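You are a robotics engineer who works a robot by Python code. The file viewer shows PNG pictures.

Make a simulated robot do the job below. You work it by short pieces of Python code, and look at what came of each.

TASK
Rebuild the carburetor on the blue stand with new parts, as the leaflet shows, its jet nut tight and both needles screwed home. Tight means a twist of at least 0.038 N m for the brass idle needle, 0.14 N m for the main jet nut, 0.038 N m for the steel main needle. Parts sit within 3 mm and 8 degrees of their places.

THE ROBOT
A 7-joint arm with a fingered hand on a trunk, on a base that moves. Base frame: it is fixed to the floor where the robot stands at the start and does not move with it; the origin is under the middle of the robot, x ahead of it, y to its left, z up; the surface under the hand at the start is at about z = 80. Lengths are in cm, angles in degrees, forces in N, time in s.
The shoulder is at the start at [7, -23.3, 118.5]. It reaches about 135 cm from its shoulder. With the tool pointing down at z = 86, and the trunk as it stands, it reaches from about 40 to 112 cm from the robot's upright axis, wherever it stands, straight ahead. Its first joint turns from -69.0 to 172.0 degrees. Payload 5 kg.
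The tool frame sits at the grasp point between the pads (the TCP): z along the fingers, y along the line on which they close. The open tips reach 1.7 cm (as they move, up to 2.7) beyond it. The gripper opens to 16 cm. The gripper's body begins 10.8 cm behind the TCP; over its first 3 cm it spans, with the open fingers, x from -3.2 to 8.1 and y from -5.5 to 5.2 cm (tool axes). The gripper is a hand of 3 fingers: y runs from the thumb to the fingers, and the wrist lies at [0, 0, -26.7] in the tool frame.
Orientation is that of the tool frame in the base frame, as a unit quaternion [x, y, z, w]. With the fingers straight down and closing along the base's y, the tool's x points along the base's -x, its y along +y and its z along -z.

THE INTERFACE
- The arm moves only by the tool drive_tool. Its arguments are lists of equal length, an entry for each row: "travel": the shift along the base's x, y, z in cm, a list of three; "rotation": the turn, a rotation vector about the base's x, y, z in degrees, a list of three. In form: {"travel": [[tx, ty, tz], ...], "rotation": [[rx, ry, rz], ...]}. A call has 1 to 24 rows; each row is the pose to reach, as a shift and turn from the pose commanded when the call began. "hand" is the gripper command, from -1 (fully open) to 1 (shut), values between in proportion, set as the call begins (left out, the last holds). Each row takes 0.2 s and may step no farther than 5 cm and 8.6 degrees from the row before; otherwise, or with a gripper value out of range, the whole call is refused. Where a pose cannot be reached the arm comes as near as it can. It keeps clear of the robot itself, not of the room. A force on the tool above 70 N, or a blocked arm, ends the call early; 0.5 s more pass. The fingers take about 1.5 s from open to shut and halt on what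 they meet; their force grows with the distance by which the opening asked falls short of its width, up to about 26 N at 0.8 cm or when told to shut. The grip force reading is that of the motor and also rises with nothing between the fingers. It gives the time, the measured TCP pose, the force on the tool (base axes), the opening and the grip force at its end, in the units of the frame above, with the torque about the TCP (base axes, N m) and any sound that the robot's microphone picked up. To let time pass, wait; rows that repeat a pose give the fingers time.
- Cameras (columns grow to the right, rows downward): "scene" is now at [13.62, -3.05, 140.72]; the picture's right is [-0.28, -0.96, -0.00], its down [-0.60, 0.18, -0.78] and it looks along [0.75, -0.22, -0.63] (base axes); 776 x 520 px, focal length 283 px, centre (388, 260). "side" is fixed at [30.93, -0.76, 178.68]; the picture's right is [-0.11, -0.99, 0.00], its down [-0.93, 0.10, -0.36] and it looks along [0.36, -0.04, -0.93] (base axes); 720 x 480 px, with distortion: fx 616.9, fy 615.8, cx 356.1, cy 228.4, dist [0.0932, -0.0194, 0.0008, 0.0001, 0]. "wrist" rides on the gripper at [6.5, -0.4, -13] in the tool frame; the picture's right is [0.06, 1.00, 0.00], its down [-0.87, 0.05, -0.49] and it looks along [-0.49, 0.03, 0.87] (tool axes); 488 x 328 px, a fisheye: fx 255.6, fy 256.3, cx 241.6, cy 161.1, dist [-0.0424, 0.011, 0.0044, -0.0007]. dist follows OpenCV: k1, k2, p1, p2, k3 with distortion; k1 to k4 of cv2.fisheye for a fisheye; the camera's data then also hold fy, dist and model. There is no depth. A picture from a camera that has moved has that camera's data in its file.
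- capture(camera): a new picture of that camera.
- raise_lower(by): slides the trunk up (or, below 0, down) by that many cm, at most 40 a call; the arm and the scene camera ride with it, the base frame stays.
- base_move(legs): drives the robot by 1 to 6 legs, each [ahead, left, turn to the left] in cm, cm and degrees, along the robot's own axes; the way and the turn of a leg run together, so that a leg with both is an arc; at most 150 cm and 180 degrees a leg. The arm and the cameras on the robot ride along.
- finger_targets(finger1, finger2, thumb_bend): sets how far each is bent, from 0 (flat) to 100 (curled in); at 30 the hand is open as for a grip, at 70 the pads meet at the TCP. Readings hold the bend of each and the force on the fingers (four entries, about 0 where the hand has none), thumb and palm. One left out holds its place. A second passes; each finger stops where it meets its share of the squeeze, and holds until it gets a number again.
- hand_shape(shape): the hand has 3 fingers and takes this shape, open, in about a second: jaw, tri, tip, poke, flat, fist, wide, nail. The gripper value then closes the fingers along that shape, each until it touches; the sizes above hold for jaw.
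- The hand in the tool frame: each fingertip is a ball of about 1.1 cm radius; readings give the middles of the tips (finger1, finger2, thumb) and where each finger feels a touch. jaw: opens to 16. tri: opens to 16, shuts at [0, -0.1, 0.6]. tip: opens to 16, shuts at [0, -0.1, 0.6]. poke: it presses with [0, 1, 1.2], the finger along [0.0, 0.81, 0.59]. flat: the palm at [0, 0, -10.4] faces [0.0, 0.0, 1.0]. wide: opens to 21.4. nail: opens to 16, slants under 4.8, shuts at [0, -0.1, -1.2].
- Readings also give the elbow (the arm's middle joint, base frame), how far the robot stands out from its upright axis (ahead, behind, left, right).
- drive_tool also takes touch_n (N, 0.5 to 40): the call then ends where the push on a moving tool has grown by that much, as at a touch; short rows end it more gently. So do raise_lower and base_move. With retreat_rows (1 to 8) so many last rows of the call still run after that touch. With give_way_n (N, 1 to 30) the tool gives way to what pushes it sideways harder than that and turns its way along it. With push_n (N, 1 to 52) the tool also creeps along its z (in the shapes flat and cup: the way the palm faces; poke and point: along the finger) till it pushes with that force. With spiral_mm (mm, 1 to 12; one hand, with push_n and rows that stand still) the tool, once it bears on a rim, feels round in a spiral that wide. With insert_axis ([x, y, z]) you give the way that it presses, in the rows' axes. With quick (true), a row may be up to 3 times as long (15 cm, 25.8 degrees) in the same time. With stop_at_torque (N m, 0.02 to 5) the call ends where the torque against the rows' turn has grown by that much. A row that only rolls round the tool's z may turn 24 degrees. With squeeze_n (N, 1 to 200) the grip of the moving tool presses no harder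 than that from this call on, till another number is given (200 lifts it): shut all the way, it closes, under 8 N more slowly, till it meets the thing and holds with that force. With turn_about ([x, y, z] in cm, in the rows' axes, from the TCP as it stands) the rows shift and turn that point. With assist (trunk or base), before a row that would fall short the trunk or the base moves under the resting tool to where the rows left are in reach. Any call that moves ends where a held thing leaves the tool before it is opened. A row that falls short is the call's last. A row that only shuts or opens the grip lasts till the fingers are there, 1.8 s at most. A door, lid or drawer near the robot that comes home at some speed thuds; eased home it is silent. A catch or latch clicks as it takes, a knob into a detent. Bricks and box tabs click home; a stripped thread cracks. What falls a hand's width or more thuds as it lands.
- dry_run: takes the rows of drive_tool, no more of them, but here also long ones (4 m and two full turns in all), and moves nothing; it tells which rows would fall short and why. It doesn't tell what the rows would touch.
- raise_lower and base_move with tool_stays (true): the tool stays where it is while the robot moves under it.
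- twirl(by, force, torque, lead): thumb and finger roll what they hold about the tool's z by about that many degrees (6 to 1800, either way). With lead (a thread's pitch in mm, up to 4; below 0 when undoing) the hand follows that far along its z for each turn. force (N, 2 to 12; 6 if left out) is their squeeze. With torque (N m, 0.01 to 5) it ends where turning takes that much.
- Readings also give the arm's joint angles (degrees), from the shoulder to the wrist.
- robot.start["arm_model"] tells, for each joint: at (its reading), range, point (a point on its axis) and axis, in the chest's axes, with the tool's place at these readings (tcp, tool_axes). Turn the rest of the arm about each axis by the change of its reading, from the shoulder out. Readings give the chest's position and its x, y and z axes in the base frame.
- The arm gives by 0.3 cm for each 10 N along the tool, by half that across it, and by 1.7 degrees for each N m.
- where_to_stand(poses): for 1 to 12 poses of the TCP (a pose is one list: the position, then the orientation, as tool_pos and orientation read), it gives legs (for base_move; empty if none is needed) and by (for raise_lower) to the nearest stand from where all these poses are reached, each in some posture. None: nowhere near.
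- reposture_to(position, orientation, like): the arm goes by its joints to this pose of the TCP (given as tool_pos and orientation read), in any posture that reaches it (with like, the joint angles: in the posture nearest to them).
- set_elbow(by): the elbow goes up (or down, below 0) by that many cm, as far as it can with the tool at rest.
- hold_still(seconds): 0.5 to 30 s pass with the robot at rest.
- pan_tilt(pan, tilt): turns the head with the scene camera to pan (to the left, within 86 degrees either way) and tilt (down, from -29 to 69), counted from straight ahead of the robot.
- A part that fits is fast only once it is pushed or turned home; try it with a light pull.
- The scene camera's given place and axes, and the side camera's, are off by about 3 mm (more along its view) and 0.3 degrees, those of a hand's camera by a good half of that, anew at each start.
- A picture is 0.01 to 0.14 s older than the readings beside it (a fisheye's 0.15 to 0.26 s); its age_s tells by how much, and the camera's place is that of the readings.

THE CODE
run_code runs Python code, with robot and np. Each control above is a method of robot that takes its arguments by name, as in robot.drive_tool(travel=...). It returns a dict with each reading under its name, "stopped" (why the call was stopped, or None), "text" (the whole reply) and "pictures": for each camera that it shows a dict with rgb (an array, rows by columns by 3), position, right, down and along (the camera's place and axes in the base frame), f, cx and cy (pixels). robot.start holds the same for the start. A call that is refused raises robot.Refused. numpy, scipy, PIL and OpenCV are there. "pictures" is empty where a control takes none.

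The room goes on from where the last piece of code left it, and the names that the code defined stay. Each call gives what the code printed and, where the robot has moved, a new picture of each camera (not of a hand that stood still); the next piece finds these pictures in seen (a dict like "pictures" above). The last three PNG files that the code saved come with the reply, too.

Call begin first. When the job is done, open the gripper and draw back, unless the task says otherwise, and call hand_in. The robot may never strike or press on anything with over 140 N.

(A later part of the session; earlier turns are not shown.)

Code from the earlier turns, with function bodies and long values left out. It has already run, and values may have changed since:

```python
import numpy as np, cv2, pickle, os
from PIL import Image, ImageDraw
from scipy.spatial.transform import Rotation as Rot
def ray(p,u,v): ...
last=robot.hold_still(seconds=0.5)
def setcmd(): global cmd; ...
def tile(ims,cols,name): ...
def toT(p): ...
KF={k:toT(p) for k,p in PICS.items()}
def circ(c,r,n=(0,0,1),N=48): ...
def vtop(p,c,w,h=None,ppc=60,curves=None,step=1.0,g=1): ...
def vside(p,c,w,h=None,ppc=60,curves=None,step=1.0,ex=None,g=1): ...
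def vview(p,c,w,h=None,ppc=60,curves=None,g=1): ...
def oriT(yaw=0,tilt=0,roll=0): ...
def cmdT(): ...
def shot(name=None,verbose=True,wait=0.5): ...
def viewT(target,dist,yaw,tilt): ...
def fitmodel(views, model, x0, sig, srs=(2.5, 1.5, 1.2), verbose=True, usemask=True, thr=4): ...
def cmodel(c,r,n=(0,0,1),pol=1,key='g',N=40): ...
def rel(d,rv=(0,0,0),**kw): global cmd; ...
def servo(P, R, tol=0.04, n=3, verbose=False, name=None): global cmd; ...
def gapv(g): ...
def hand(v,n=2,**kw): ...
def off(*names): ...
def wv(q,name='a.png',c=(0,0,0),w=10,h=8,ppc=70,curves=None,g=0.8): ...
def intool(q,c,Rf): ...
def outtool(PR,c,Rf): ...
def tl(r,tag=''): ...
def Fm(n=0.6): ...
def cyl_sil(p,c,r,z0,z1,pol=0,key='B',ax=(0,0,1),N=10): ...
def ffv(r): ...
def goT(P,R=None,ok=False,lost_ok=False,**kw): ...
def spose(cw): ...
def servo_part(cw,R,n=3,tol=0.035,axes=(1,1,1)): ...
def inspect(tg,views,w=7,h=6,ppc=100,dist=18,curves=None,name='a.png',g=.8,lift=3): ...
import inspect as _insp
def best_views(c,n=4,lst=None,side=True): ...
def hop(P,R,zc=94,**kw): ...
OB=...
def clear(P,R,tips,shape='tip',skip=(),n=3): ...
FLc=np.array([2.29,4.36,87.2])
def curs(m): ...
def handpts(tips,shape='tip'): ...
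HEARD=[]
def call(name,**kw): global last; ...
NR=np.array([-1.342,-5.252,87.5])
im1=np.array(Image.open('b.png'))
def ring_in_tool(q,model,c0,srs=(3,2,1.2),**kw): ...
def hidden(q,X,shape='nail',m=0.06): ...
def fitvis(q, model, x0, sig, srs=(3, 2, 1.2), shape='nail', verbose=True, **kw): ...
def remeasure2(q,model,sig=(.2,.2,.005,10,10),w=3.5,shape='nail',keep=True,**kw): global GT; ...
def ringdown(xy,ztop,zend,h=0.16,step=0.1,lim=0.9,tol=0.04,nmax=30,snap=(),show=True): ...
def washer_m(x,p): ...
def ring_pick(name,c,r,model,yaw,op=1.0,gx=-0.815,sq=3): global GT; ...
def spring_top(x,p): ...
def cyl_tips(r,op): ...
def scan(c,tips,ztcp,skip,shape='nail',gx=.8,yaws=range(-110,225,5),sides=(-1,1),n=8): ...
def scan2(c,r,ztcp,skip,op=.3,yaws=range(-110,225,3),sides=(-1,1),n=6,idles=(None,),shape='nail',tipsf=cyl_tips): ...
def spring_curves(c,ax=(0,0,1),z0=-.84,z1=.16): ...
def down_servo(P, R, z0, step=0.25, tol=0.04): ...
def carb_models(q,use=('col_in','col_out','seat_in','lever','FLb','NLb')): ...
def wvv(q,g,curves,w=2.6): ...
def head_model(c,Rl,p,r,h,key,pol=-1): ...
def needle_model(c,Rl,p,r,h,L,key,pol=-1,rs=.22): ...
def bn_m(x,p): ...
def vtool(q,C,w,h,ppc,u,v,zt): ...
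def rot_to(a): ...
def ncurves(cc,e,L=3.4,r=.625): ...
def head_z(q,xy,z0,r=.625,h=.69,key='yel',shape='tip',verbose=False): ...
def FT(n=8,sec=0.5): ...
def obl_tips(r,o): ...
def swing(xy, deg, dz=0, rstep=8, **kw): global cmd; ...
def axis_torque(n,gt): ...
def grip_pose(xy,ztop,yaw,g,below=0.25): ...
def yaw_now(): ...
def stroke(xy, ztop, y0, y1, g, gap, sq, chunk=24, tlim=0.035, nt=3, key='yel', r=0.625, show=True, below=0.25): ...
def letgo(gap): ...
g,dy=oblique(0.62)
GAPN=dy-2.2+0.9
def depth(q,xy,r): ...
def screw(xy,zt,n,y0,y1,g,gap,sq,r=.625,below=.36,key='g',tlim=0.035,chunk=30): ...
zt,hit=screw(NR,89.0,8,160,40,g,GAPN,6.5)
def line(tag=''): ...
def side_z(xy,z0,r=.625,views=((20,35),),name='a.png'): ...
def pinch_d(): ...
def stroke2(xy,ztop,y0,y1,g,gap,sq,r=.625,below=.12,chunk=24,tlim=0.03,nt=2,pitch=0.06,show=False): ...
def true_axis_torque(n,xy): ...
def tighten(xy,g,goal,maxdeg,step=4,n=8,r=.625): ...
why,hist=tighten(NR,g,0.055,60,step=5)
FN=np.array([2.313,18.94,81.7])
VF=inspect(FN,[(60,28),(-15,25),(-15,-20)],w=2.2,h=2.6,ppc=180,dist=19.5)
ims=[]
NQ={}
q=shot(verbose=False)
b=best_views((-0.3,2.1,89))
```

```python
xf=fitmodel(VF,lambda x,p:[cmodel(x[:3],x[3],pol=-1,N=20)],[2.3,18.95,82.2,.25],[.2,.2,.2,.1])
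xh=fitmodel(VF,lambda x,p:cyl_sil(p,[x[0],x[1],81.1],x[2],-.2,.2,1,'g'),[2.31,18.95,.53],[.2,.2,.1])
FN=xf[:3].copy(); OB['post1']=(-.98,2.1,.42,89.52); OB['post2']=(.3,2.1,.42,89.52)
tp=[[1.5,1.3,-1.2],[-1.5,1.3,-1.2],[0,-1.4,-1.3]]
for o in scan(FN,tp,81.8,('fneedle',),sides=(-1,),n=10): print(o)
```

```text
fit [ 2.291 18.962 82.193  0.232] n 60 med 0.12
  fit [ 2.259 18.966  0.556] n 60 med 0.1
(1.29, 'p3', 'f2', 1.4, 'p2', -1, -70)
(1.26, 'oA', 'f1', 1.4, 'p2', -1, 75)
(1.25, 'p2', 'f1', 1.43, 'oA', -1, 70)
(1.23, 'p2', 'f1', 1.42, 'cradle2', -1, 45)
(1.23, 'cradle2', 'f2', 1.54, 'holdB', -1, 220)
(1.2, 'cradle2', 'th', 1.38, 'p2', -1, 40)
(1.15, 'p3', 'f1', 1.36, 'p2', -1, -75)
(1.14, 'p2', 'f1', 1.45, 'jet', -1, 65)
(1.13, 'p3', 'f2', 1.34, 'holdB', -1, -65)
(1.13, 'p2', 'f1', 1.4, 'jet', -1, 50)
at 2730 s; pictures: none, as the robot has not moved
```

```python
def fn_m(x,p): return [cmodel(x[:3],.232,pol=-1,N=20)]
gf_=np.array([-0.79,-0.03,0]); R=oriT(70,0); P=np.r_[(FN-R.apply(gf_))[:2],81.80]
goT(np.r_[P[:2],88],R); goT(P+[0,0,2],R); q=servo(P+[0,0,1.0],R,n=2,tol=0.05); q,h=down_servo(P,R,1); print(h)
def centre_on(model,c,gt,z,tol=0.03,ztol=0.04,n=10):
    for i in range(n):
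        q=shot(verbose=False); x,ct=ring_in_tool(q,model,c,usemask=False,srs=(2.5,1.5,1.2)); R=q['true'][1]
        e=R.apply([ct[0]-gt[0],ct[1]-gt[1],0]); e[2]=z-q['true'][0][2]; print('  in tool',ct.round(2),'dz',e[2].round(2),q['nf'])
        if np.abs(ct[:2]-gt[:2]).max()<tol and abs(e[2])<ztol: return q,x,True
        rel(e*0.7)
    return q,x,False
q,x,ok=centre_on(fn_m,FN,gf_,81.80,tol=0.035); print(ok,x,last['fingertips'])
wv(q,'a.png',c=(-.7,0,-.2),w=4,h=4,ppc=170,curves=curs(fn_m(x,q)),g=.7);
```

```text
False
  in tool [-0.75 -0.   -0.38] dz -0.02 16
  in tool [-0.78 -0.07 -0.42] dz 0.03 14
  in tool [-0.78 -0.07 -0.42] dz 0.03 14
  in tool [-0.75 -0.06 -0.34] dz -0.05 18
  in tool [-0.79  0.07 -0.39] dz -0.01 14
  in tool [-0.85 -0.02 -0.41] dz 0.02 17
  in tool [-0.8  -0.09 -0.36] dz -0.04 16
  in tool [-0.79 -0.05 -0.44] dz 0.04 15
  in tool [-0.79 -0.04 -0.43] dz 0.04 13
True [ 2.295 18.935 82.193  0.     0.   ] [[1.49, 1.64, -1.1], [-1.49, 1.54, -1.16], [-0.01, -1.66, -1.28]]
at 2749 s; pictures: scene, wrist, side, a.png
```

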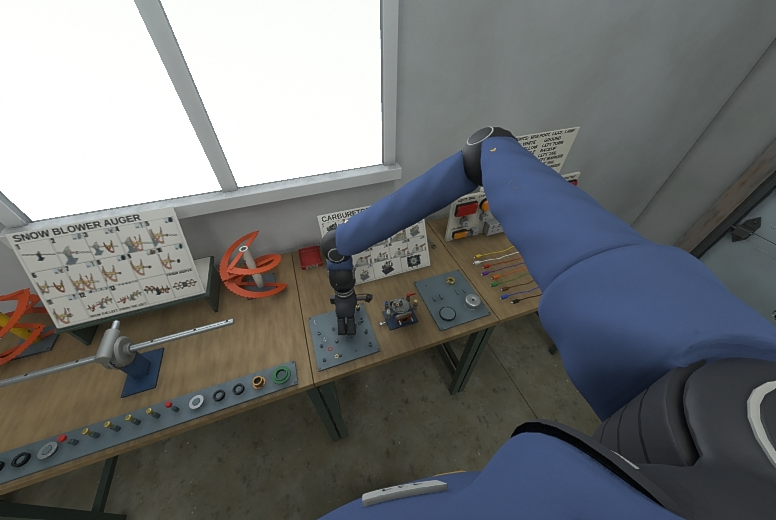

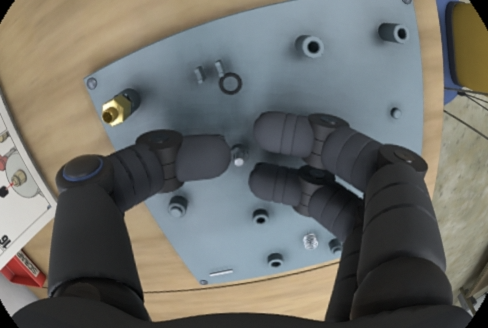

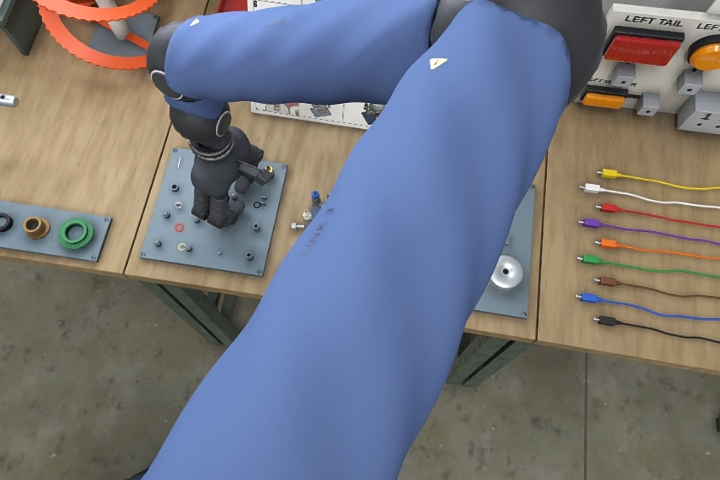

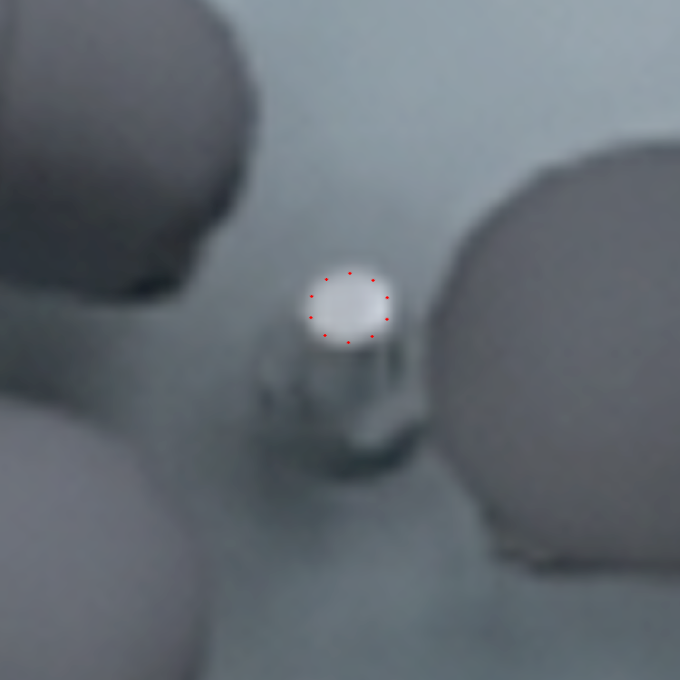

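```python
def touches(n=10,sec=0.5):
    A=[];f=[]
    for i in range(n):
        r=call('hold_still',seconds=sec); t=r.get('touch') or [None]*3; f.append(ffv(r))
        A.append([x if x else [np.nan]*3 for x in t])
    import warnings
    with warnings.catch_warnings():
        warnings.simplefilter('ignore'); return np.nanmean(np.array(A,float),0),np.mean(f,0)
r=hand(1,8,squeeze_n=4); tl(r); print(last['fingertips'])
tc,f=touches(10); print(tc,f,Fm(1)); q=shot('f1'); print('top in tool (if unmoved)',intool(q,x[:3],Rot.identity())[0])
wv(q,'a.png',c=(-.5,0,0),w=4,h=4,ppc=170,g=.6);
```

```text
t 2751.4 z 81.68 gap 0.03 gf 4.0 ff [0.1, 2.1, 2.1] touch [None, [-0.89, 0.22, -0.26], [-0.72, -0.2, -0.15]] 
[[1.54, 0.68, -1.36], [-1.51, 0.92, -1.18], [-0.07, -1.08, -1.39]]
[[   nan    nan    nan]
 [-0.912  0.183 -0.219]
 [-0.698 -0.196 -0.189]] [0.05 2.   2.04] [ 0.146  0.071 -0.02 ]
loc [ 1.974 18.203 81.757] ypr [69.93 -0.11  0.2 ] n 13 sd [0.014 0.013 0.018] d [-0.101  0.002 -0.048]
top in tool (if unmoved) [-0.797 -0.049 -0.437]
at 2758 s; pictures: scene, wrist, side, a.png
```

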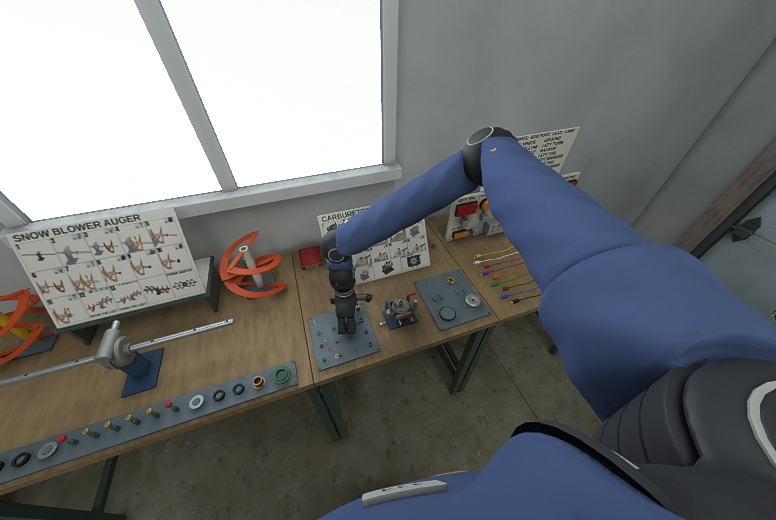

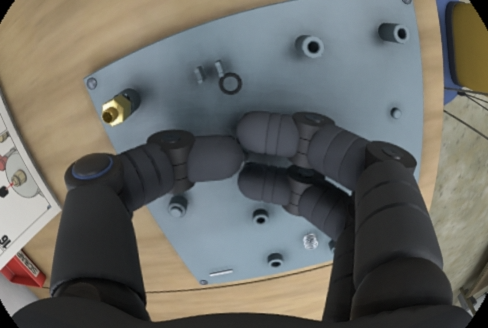

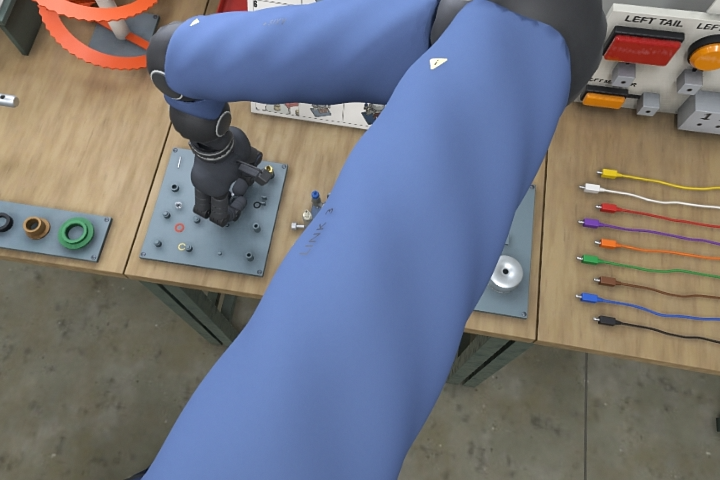

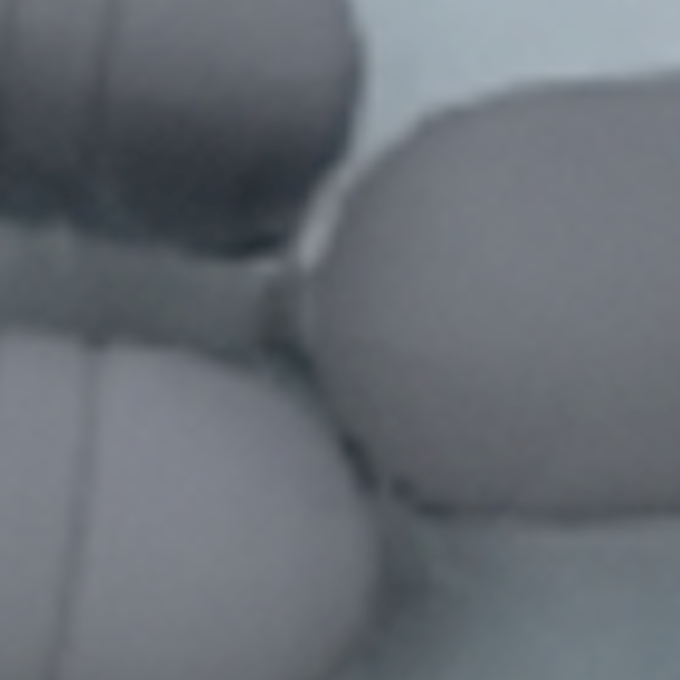

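```python
for i in range(6): r=rel((0,0,0.2)); tl(r)
tc,f=touches(8); print(tc,f); q=shot('f2')
GT=(np.array([-0.80,-0.045,0.936]),Rot.from_euler('x',180,degrees=True)); cc=outtool(q['true'],*GT)[0]; print(cc)
wv(q,'a.png',c=(-.5,0,0),w=4,h=4,ppc=170,g=.6,curves=[circ(cc+[0,0,z],.23,N=16) for z in(.35,1.37)]);
```

```text
t 2758.4 z 81.96 gap 0.03 gf 3.5 ff [0.1, 1.9, 1.9] touch [None, [-0.83, 0.19, -0.21], [-0.72, -0.15, -0.27]] 
 t 2759.1 z 82.27 gap 0.03 gf 3.5 ff [0.0, 1.4, 1.5] touch [None, [-0.89, 0.14, -0.14], [-0.69, -0.22, -0.2]] 
 t 2759.7 z 82.36 gap 0.03 gf 4.2 ff [0.0, 1.3, 1.1] touch [None, [-0.92, 0.15, -0.2], [-0.64, -0.2, -0.33]] 
 t 2760.2 z 82.5 gap 0.03 gf 4.3 ff [0.0, 1.5, 1.4] touch [None, [-1.08, 0.21, -0.34], [-0.71, -0.09, -0.28]] 
 t 2760.9 z 82.76 gap 0.03 gf 4.1 ff [0.0, 1.4, 1.5] touch [None, [-0.88, 0.15, -0.26], [-0.69, -0.21, -0.21]] 
 t 2761.5 z 82.87 gap 0.03 gf 4.1 ff [0.0, 1.4, 1.4] touch [None, [-0.94, 0.23, -0.14], [-0.64, -0.17, -0.28]] 
[[   nan    nan    nan]
 [-0.897  0.277 -0.194]
 [-0.714 -0.196 -0.231]] [0.025 2.188 2.163]
loc [ 2.052 18.24  82.968] ypr [69.94 -0.11  0.21] n 14 sd [0.012 0.013 0.019] d [-0.045  0.041 -0.005]
[ 2.364 18.976 82.03 ]
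at 2766 s; pictures: scene, wrist, side, a.png
```

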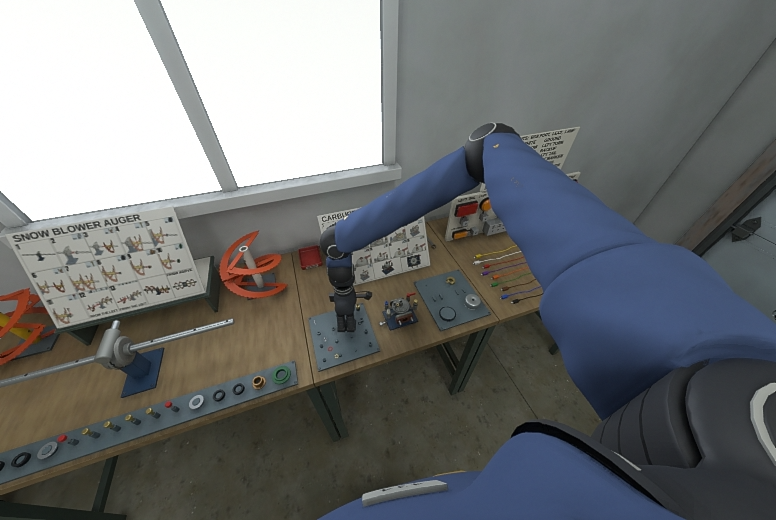

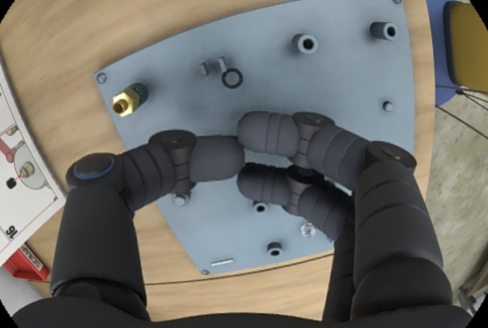

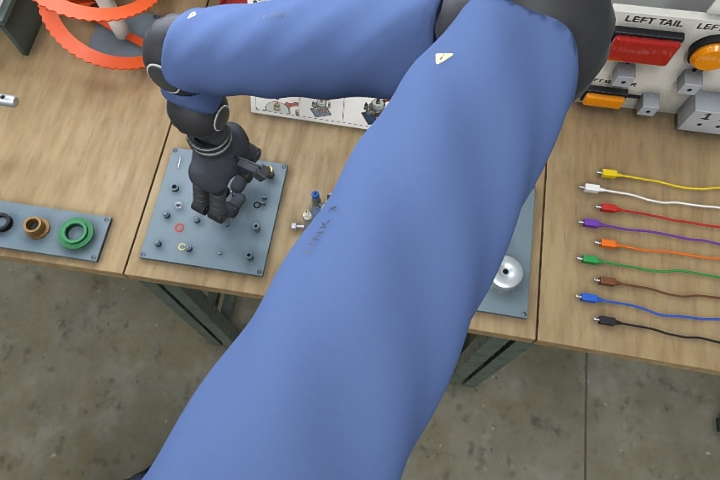

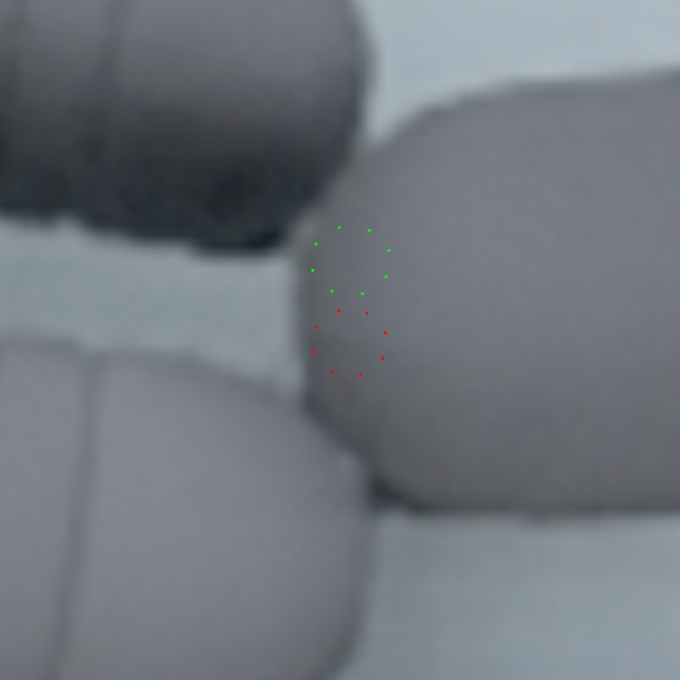

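```python
SE=np.array([-0.33,1.25,88.36]); del OB['fneedle']; OB['holdF']=(2.29,18.95,.55,81.45)
goT(np.r_[cmdT()[0][:2],92.5],step=1.5); R=oriT(70,0); cw=SE+[0,0,0.9]
goT(np.r_[(cw-R.apply(GT[0]))[:2],92.5],R,step=1.5); tl(last)
q=servo_part(cw,R,n=2); tl(last); print(q['sd'])
def approach(xy,zend,step=0.15,tol=0.035,n=16,lim=0.5):
    q=shot(verbose=False); f0=ffv(last)
    for i in range(n):
        c=outtool(q['true'],*GT)[0]; e=np.array(xy[:2])-c[:2]; dz=zend-c[2]
        if np.linalg.norm(e)<tol and abs(dz)<0.05: return q,'ok'
        rel(np.r_[e*0.7,np.clip(dz*0.8,-step,step)]); F=Fm(0.6); q=shot(verbose=False,wait=0); c=outtool(q['true'],*GT)[0]
        print(i,'e',(c[:2]-xy[:2]).round(2),'z',c[2].round(2),'F',F.round(1),ffv(last),last.get('touch'))
        if F[2]>0.9 or ffv(last)[0]>0.4: return q,'touch'
    return q,'n'
q,why=approach(SE,88.5,step=0.2); print(why)
cc=outtool(q['true'],*GT)[0]; wv(q,'a.png',c=(-.5,0,0),w=6,h=6,ppc=120,g=.6,curves=[circ(cc+[0,0,z],.23,N=16) for z in(.35,1.37)]+[circ(SE,.5,N=24)]);
```

```text
t 2770.6 z 92.48 gap 0.03 gf 4.0 ff [0.0, 2.4, 2.5] touch [None, [-1.0, 0.28, -0.2], [-0.68, -0.21, -0.22]] 
  part [-0.334  1.264 89.196] n 39
  part [-0.331  1.245 89.182] n 40
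  part [-0.403  1.206 89.328] n 38
 t 2774.2 z 90.22 gap 0.03 gf 4.0 ff [0.1, 2.5, 2.4] touch [None, [-0.88, 0.29, -0.28], [-0.74, -0.23, -0.21]] 
[0.017 0.013 0.016]
0 e [-0.    0.06] z 89.17 F [-0.1  0.2 -0.4] [0.  2.5 2.4] [None, [-0.9, 0.23, -0.2], [-0.67, -0.21, -0.17]]
1 e [ 0.03 -0.02] z 88.96 F [-0.1 -0.2  0.3] [0.1 2.4 2.4] [None, [-0.98, 0.2, -0.22], [-0.65, -0.23, -0.15]]
2 e [0.06 0.01] z 88.72 F [0.2 0.  0.2] [0.1 2.3 2.5] [None, [-0.91, 0.3, -0.25], [-0.7, -0.16, -0.12]]
3 e [-0.02 -0.02] z 88.55 F [-0.1 -0.4  0.1] [0.  2.4 2.3] [None, [-0.84, 0.28, -0.15], [-0.66, -0.18, -0.18]]
ok
at 2779 s; pictures: scene, wrist, side, a.png
```

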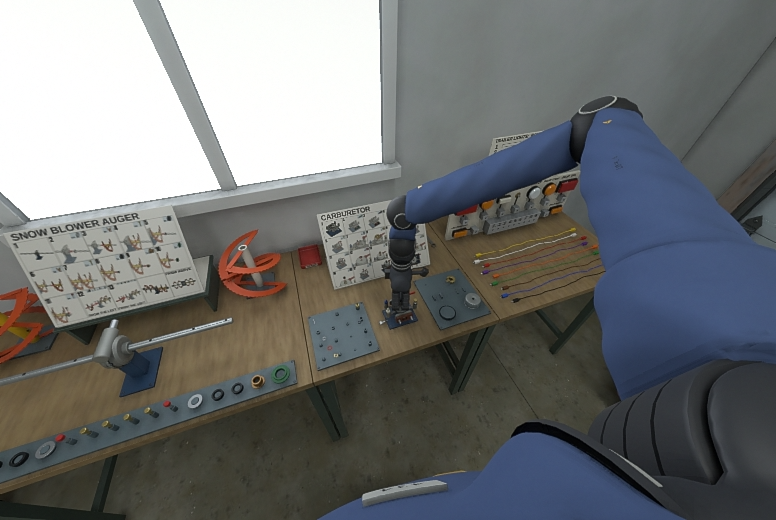

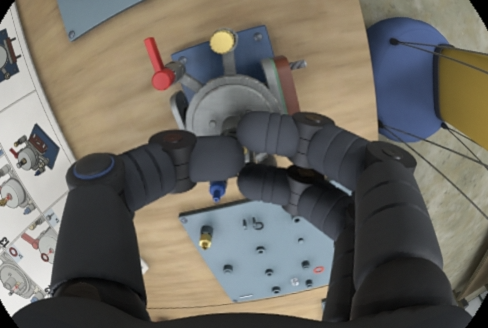

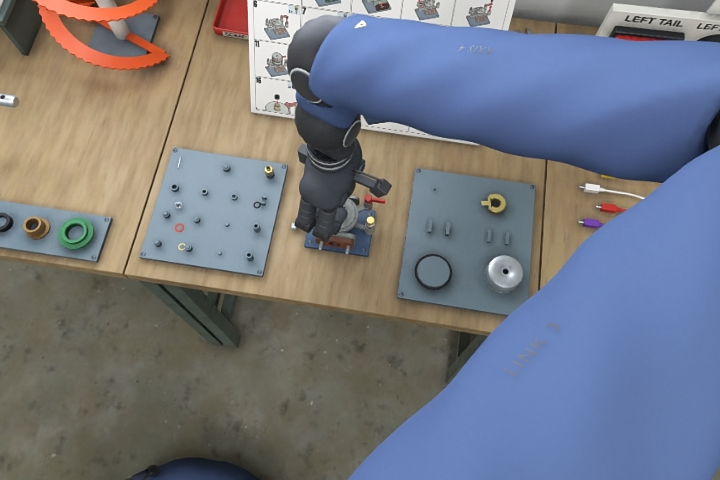

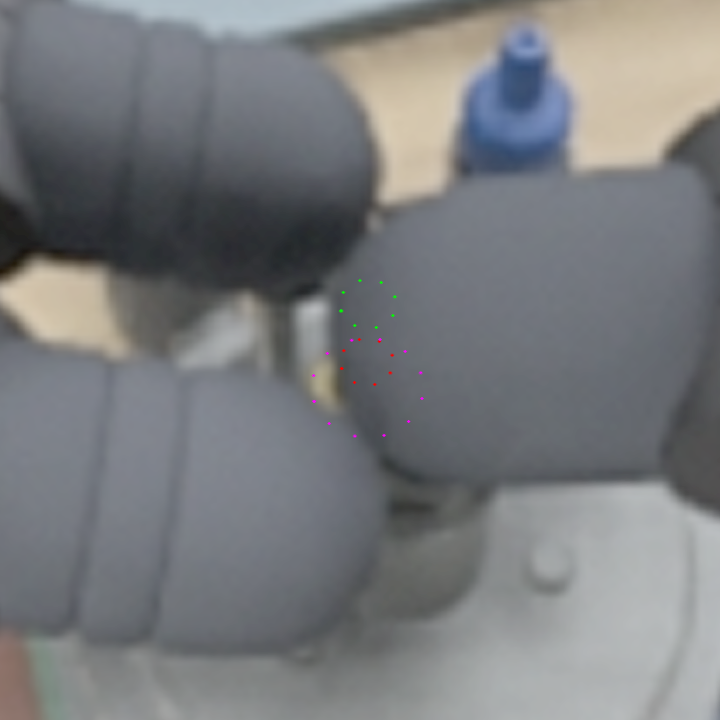

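```python
q,why=approach(SE,88.42,step=0.07,tol=0.04,n=8); print(why, q['true'][0])
cc=outtool(q['true'],*GT)[0]; print(cc-SE)
ims=[wv(q,None,c=(-.5,0,0),w=4,h=4,ppc=110,g=.6)]
```

```text
0 e [-0.07  0.04] z 88.5 F [-0.1 -0.3  0.1] [0.1 2.4 2.4] [None, [-0.92, 0.36, -0.13], [-0.71, -0.2, -0.13]]
1 e [-0.01 -0.01] z 88.45 F [-0.4 -0.6  0.9] [0.  2.8 3.4] [None, [-0.97, 0.35, -0.27], [-0.5, -0.38, -0.19]]
touch [-0.65   0.508 89.385]
[-0.006 -0.006  0.088]
at 2782 s; pictures: scene, wrist, side
```

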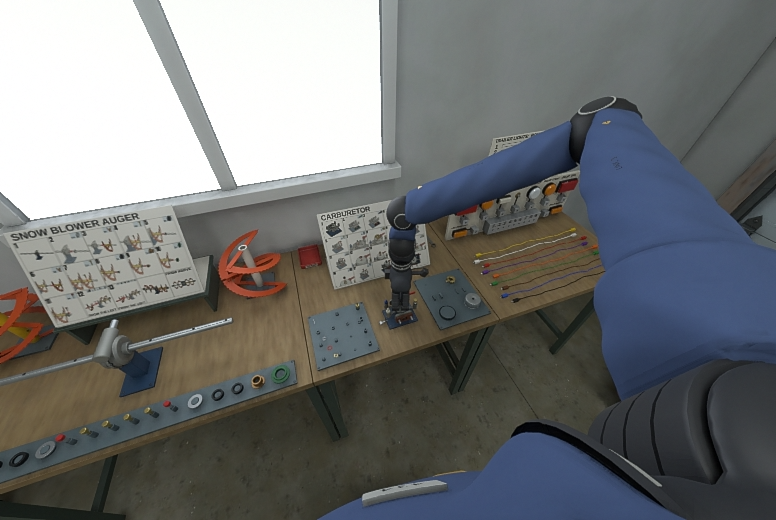

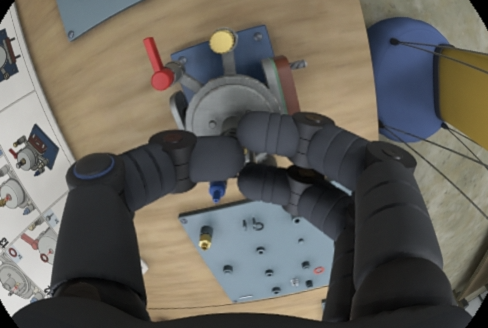

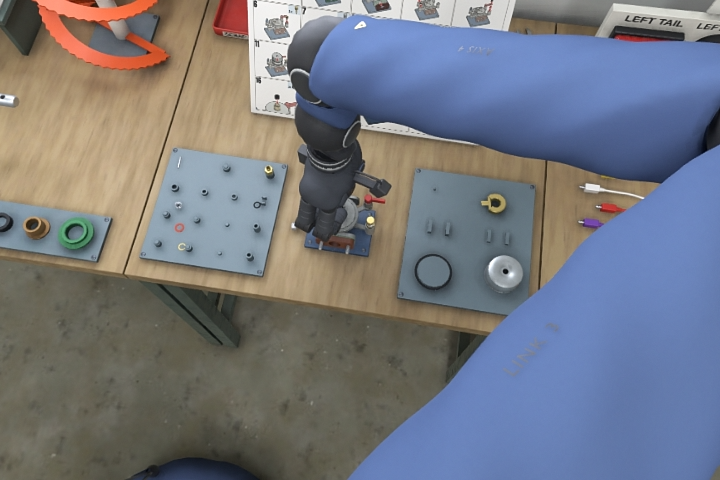

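```python
r=hand(gapv(0.7),5); tl(r); call('hold_still',seconds=0.5); q=shot('f3')
ims=[vview(q,SE+[0,0,.4],4,4,130,[circ(SE,.5,N=24)],g=.6)]
goT(cmdT()[0]+[0,0,1.5],step=0.3,lost_ok=True); hand(gapv(4.0),4); q=shot('f4')
ims.append(vview(q,SE+[0,0,.4],4,4,130,[circ(SE,.5,N=24)],g=.6)); tile(ims,2,'a.png')
```

```text
t 2783.8 z 89.32 gap 0.68 gf 0.1 ff [0.0, 0.1, 0.8] touch [None, None, [-0.09, -0.66, -0.26]] 
loc [-0.665  0.521 89.404] ypr [69.9  -0.08  0.18] n 40 sd [0.016 0.013 0.016] d [-0.023 -0.028 -0.049]
loc [-0.631  0.495 90.805] ypr [69.89 -0.06  0.19] n 41 sd [0.012 0.01  0.015] d [-0.107  0.035 -0.042]
at 2788 s; pictures: scene, wrist, side, a.png
```

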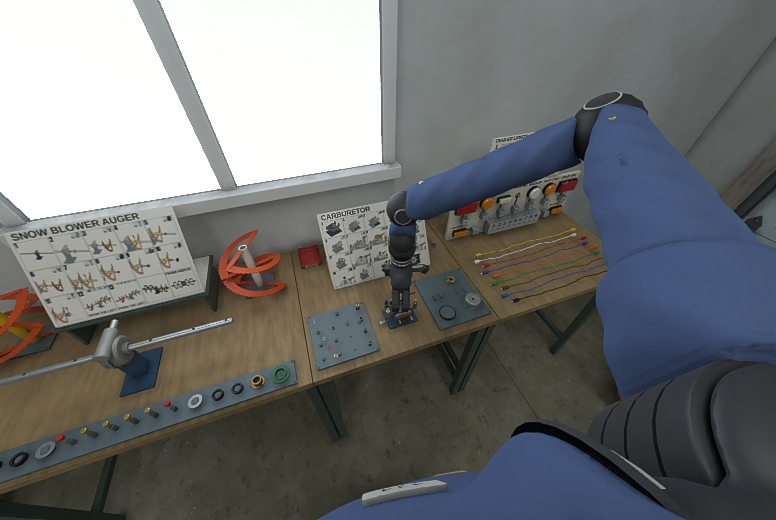

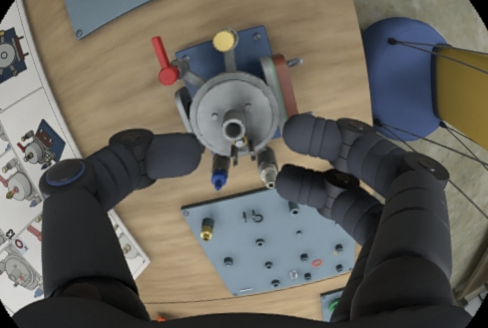

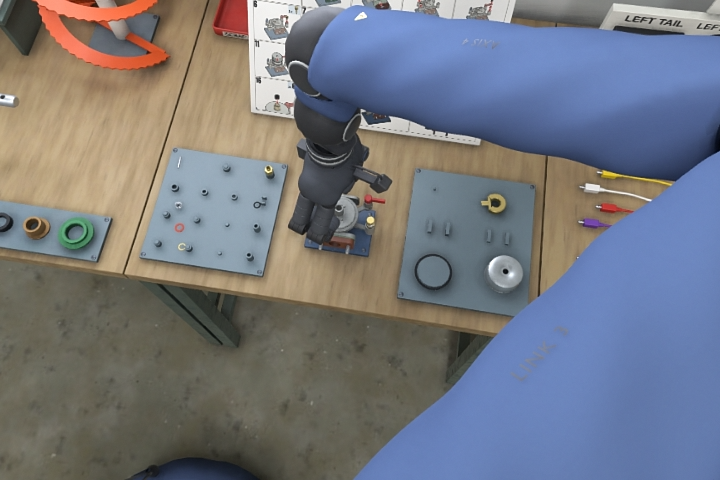

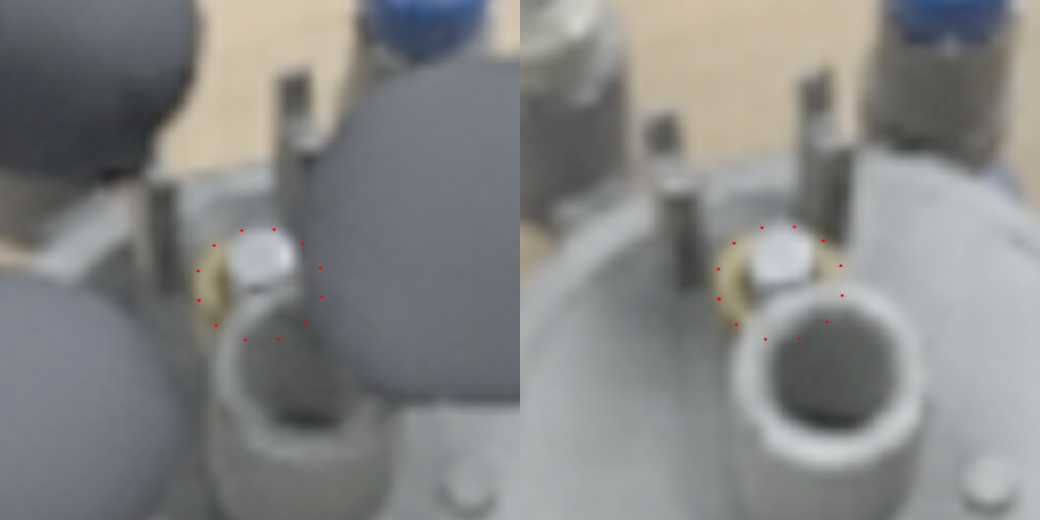

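```python
del OB['sneedle']; OB['holdSN']=(-2.9,13.75,.52,82.8); off('head_s','seat'); OB['seat']=(-.33,1.25,.52,88.85)
OB['bowl']=(-4.5,-28.3,3.1,83.4); OB['bring']=(-5.85,-16.54,3.1,82.1); OB['float']=(8.05,-25.55,1.75,82.1); OB['ftab']=(8.2,-23.5,.6,82.1); OB['peg']=(9.3,-15.05,.4,81.6)
for i,y in enumerate((-15,-18,-24,-27)):
    for j,x_ in enumerate((1.3,2.1,2.9)): OB[f'rail{i}{j}']=(x_,y,.45,81.9)
def inspect(tg,views,w=7,h=6,ppc=100,dist=19.5,curves=None,name='a.png',g=.8,lift=3,margin=1.0):
    ims=[];qs=[]; tips=last['fingertips']; shp='nail' if last['fingertips'][2][2]<-0.5 else 'tip'
    H=handpts(tips,shp)
    def low(P,R): X=P+R.apply(H[:,:3]); return (X[:,2]-H[:,3]).min()
    for y,t in views:
        d=dist
        while True:
            P,R=viewT(tg,d,y,t); near=[o[3] for o in OB.values() if np.hypot(o[0]-P[0],o[1]-P[1])<o[2]+11]+[80.9]
            if min(clear(P+[0,0,dz],R,tips,shp,n=1)[0][0] for dz in(0,1,2,3,5))>margin and low(P,R)>81.6: break
            d+=0.5
        p0,r0=cmdT(); near+=[o[3] for o in OB.values() if np.hypot(o[0]-p0[0],o[1]-p0[1])<o[2]+11]
        zs=max(near)+1.5+max(P[2]-low(P,R),p0[2]-low(p0,r0))+1.0; zs=max(zs,P[2]+1,p0[2])
        goT(np.r_[p0[:2],zs]); goT(np.r_[P[:2],zs],R); goT(P,R); q=shot(verbose=False); qs.append(q)
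        ims.append(vtop(q,tg,w,h,ppc,curves,step=.5,g=g) if t<-15 else vside(q,tg,w,h,ppc,curves,step=.5,g=g))
    goT(np.r_[P[:2],zs],R)
    tile(ims,len(ims),name); return qs
goT(cmdT()[0]+[0,0,4]); hand(gapv(4.6),3)
qs=inspect(SE+[0,0,.3],[(0,25)],w=3,h=3,ppc=160,dist=20,name='b.png'); im0=np.array(Image.open('b.png'))
ps=toT(robot.capture(camera='side')['pictures']['side']); SNc=hit(ps,297,227,80.4); print(SNc)
VS=inspect(SNc,[(-90,-22)],w=8,h=8,ppc=60,dist=23,name='b.png'); im1=np.array(Image.open('b.png'))
tile([im0,im1],2,'b.png')
FLc=np.array([8.05,-25.3,81.6])
goT(np.r_[cmdT()[0][:2],96]); goT([3,-10,96],oriT(0,0))
VFL=inspect(FLc,[(0,-24),(0,30),(90,30)],w=6,h=5,ppc=80,dist=19.5)
```

```text
Traceback (most recent call last):
  File "code175", line 23, in <module>
    ps=toT(robot.capture(camera='side')['pictures']['side']); SNc=hit(ps,297,227,80.4); print(SNc)
                                                                  ~~~^^^^^^^^^^^^^^^^^
TypeError: 'NoneType' object is not callable
at 2796 s; pictures: scene, wrist, side, b.png
```

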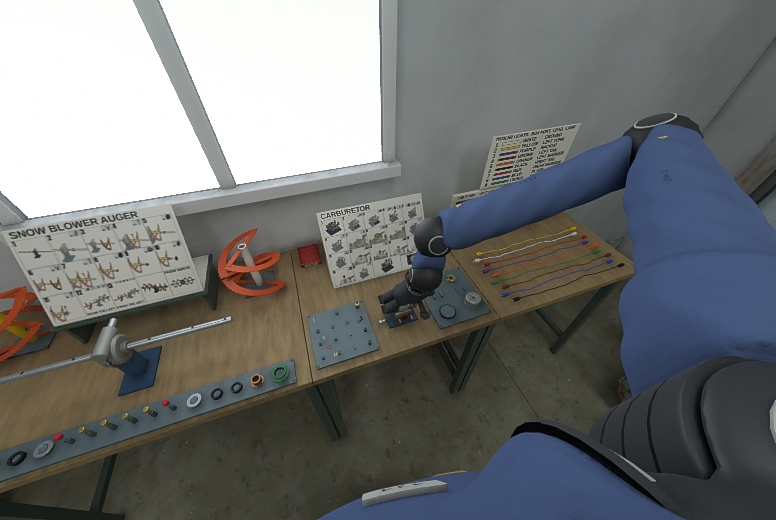

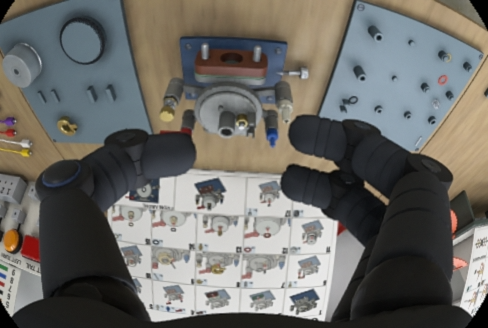

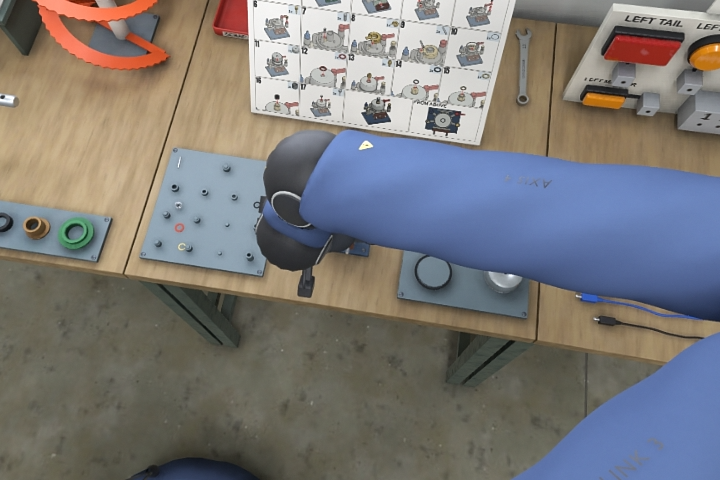

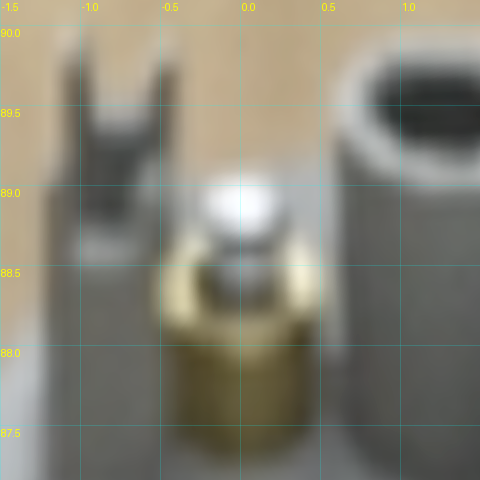

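```python
def hit(p,u,v,z):
    d=ray(p,u,v); o=np.array(p['position']); return o+d*(z-o[2])/d[2]
import inspect as _insp2
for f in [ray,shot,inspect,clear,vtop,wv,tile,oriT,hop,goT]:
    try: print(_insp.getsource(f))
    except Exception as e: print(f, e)
print(OB)
```

```text
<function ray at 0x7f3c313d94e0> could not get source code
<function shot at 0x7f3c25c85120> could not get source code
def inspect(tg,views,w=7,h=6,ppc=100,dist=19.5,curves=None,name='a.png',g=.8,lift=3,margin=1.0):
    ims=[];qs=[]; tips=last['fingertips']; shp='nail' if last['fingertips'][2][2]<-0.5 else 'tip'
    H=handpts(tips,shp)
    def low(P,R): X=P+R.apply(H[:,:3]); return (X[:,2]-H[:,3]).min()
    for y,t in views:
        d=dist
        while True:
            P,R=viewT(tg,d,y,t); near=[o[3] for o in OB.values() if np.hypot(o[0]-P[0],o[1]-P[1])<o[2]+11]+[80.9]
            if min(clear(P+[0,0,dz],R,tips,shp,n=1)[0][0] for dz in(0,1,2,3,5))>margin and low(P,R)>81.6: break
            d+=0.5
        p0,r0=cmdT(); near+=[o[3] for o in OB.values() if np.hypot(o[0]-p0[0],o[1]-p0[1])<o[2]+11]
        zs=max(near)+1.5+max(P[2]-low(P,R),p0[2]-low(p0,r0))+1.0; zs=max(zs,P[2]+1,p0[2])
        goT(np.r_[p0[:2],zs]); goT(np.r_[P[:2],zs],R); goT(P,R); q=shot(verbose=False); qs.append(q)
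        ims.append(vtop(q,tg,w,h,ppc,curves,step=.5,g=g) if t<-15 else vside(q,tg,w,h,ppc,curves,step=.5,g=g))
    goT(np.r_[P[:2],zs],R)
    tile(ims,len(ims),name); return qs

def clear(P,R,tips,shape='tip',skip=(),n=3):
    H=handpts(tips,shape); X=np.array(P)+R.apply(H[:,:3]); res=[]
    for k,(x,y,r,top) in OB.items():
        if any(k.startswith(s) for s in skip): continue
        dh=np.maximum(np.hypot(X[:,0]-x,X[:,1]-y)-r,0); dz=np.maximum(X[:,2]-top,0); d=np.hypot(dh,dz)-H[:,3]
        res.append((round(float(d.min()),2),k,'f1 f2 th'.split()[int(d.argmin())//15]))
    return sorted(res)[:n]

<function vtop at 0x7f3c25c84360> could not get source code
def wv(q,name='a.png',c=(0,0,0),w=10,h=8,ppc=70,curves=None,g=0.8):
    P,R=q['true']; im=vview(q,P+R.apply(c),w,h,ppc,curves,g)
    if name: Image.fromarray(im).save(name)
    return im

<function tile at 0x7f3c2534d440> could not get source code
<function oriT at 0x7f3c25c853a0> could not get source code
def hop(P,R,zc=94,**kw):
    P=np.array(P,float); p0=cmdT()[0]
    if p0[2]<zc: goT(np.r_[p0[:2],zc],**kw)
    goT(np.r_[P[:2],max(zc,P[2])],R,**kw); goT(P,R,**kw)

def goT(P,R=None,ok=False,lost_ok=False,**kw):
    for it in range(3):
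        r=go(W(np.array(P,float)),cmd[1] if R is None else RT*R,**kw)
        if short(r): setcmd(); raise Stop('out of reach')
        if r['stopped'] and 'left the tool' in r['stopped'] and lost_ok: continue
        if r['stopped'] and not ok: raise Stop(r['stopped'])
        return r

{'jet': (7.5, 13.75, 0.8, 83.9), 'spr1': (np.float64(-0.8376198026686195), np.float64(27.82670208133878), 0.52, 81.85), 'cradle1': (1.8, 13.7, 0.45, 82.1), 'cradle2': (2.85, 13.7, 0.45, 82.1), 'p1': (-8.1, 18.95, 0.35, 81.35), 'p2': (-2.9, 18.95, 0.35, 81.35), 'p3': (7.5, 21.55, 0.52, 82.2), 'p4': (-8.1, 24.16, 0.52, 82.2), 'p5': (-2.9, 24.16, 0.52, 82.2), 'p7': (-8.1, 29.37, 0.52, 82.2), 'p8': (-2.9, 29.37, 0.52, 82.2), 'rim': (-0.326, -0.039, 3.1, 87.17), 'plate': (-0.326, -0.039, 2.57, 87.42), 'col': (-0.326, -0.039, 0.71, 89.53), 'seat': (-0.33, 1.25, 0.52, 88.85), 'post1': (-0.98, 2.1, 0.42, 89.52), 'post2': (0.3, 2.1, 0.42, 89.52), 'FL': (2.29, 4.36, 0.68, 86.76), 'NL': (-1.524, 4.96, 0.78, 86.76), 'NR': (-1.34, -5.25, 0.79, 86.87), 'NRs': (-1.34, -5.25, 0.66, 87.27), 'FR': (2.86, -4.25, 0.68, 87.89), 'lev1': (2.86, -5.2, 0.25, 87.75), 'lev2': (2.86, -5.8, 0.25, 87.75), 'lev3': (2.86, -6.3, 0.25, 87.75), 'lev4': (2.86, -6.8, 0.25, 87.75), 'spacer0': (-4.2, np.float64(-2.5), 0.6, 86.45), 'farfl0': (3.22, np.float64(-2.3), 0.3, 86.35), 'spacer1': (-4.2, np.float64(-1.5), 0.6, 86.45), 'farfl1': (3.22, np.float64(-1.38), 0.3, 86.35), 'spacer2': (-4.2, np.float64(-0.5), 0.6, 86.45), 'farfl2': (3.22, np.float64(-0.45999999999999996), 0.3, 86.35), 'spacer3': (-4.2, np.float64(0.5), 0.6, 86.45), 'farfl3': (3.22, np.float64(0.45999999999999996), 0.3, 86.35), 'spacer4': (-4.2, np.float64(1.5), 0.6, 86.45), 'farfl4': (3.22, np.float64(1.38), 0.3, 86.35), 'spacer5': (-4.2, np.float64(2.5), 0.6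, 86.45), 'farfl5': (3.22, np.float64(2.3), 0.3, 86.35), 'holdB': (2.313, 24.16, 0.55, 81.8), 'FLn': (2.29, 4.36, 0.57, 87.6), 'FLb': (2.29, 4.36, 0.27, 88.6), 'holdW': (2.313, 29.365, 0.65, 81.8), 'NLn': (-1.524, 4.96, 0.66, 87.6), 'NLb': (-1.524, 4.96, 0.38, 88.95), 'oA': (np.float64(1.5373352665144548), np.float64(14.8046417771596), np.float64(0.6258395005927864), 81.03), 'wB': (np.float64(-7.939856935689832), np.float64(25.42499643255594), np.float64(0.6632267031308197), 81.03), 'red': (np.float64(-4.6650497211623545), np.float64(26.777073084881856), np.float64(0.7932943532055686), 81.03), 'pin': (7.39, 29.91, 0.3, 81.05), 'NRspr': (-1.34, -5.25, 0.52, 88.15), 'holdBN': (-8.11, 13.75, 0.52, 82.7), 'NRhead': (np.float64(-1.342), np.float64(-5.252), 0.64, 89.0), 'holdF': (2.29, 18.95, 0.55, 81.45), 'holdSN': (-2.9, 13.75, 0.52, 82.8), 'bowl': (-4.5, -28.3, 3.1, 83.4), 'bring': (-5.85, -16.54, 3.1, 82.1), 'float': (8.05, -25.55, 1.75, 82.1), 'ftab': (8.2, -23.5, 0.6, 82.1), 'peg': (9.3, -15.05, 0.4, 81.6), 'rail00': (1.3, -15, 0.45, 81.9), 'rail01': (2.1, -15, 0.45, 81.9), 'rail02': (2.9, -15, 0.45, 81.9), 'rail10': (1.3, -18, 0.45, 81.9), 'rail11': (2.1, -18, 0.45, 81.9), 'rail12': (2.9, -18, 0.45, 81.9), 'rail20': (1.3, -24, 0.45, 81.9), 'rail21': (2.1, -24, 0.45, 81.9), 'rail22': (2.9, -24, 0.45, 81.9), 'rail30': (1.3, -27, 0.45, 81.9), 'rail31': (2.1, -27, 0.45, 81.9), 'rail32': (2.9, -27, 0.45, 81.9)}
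at 2796 s; pictures: none, as the robot has not moved
```

```python
print(cmdT()[0], cmdT()[1].as_rotvec(degrees=True))
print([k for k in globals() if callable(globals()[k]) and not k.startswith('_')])
ps=robot.capture(camera='side')['pictures']['side']
Image.fromarray(ps['rgb']).resize((1440,960),Image.LANCZOS).save('a.png')
Image.fromarray(ps['rgb'][180:280,250:380]).resize((1300,1000),Image.BICUBIC).save('b.png')
q=shot(verbose=False)
Image.fromarray(q['rgb']).resize((1464,984),Image.LANCZOS).save('c.png')
```

```text
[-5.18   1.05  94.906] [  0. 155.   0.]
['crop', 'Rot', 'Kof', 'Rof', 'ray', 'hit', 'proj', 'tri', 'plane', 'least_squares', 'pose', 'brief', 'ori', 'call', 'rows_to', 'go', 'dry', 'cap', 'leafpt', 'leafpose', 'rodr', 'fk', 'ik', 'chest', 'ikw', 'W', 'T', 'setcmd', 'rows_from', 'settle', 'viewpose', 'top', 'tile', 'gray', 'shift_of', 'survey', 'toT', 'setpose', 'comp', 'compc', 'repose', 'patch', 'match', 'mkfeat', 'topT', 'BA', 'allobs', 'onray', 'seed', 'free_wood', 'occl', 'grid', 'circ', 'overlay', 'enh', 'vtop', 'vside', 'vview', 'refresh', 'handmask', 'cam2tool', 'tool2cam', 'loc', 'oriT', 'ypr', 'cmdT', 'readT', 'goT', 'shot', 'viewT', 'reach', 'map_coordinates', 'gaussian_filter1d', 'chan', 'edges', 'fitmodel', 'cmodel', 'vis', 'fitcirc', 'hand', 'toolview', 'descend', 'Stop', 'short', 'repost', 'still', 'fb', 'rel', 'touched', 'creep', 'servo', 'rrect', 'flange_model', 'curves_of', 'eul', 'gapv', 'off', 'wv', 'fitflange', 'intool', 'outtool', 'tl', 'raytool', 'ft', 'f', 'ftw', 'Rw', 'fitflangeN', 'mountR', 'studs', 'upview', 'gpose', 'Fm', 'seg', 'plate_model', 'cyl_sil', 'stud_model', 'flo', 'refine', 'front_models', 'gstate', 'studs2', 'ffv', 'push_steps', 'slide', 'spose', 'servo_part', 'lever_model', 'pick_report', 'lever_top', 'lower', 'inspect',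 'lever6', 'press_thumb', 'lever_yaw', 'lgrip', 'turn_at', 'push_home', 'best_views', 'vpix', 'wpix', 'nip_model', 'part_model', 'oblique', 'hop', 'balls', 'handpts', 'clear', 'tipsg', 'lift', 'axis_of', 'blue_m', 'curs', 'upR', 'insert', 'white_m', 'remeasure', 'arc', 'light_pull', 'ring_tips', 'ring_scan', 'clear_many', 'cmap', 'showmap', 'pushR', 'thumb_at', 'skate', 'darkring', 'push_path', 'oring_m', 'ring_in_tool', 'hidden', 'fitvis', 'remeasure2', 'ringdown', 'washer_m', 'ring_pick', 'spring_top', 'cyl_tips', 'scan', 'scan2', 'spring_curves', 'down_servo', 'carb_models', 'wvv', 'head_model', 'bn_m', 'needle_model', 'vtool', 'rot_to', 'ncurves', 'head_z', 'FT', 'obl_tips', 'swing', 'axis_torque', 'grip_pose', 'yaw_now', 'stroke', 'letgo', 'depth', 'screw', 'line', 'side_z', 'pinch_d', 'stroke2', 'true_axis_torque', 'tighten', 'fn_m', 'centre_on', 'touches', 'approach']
at 2797 s; pictures: scene, wrist, side, a.png, b.png, c.png
```

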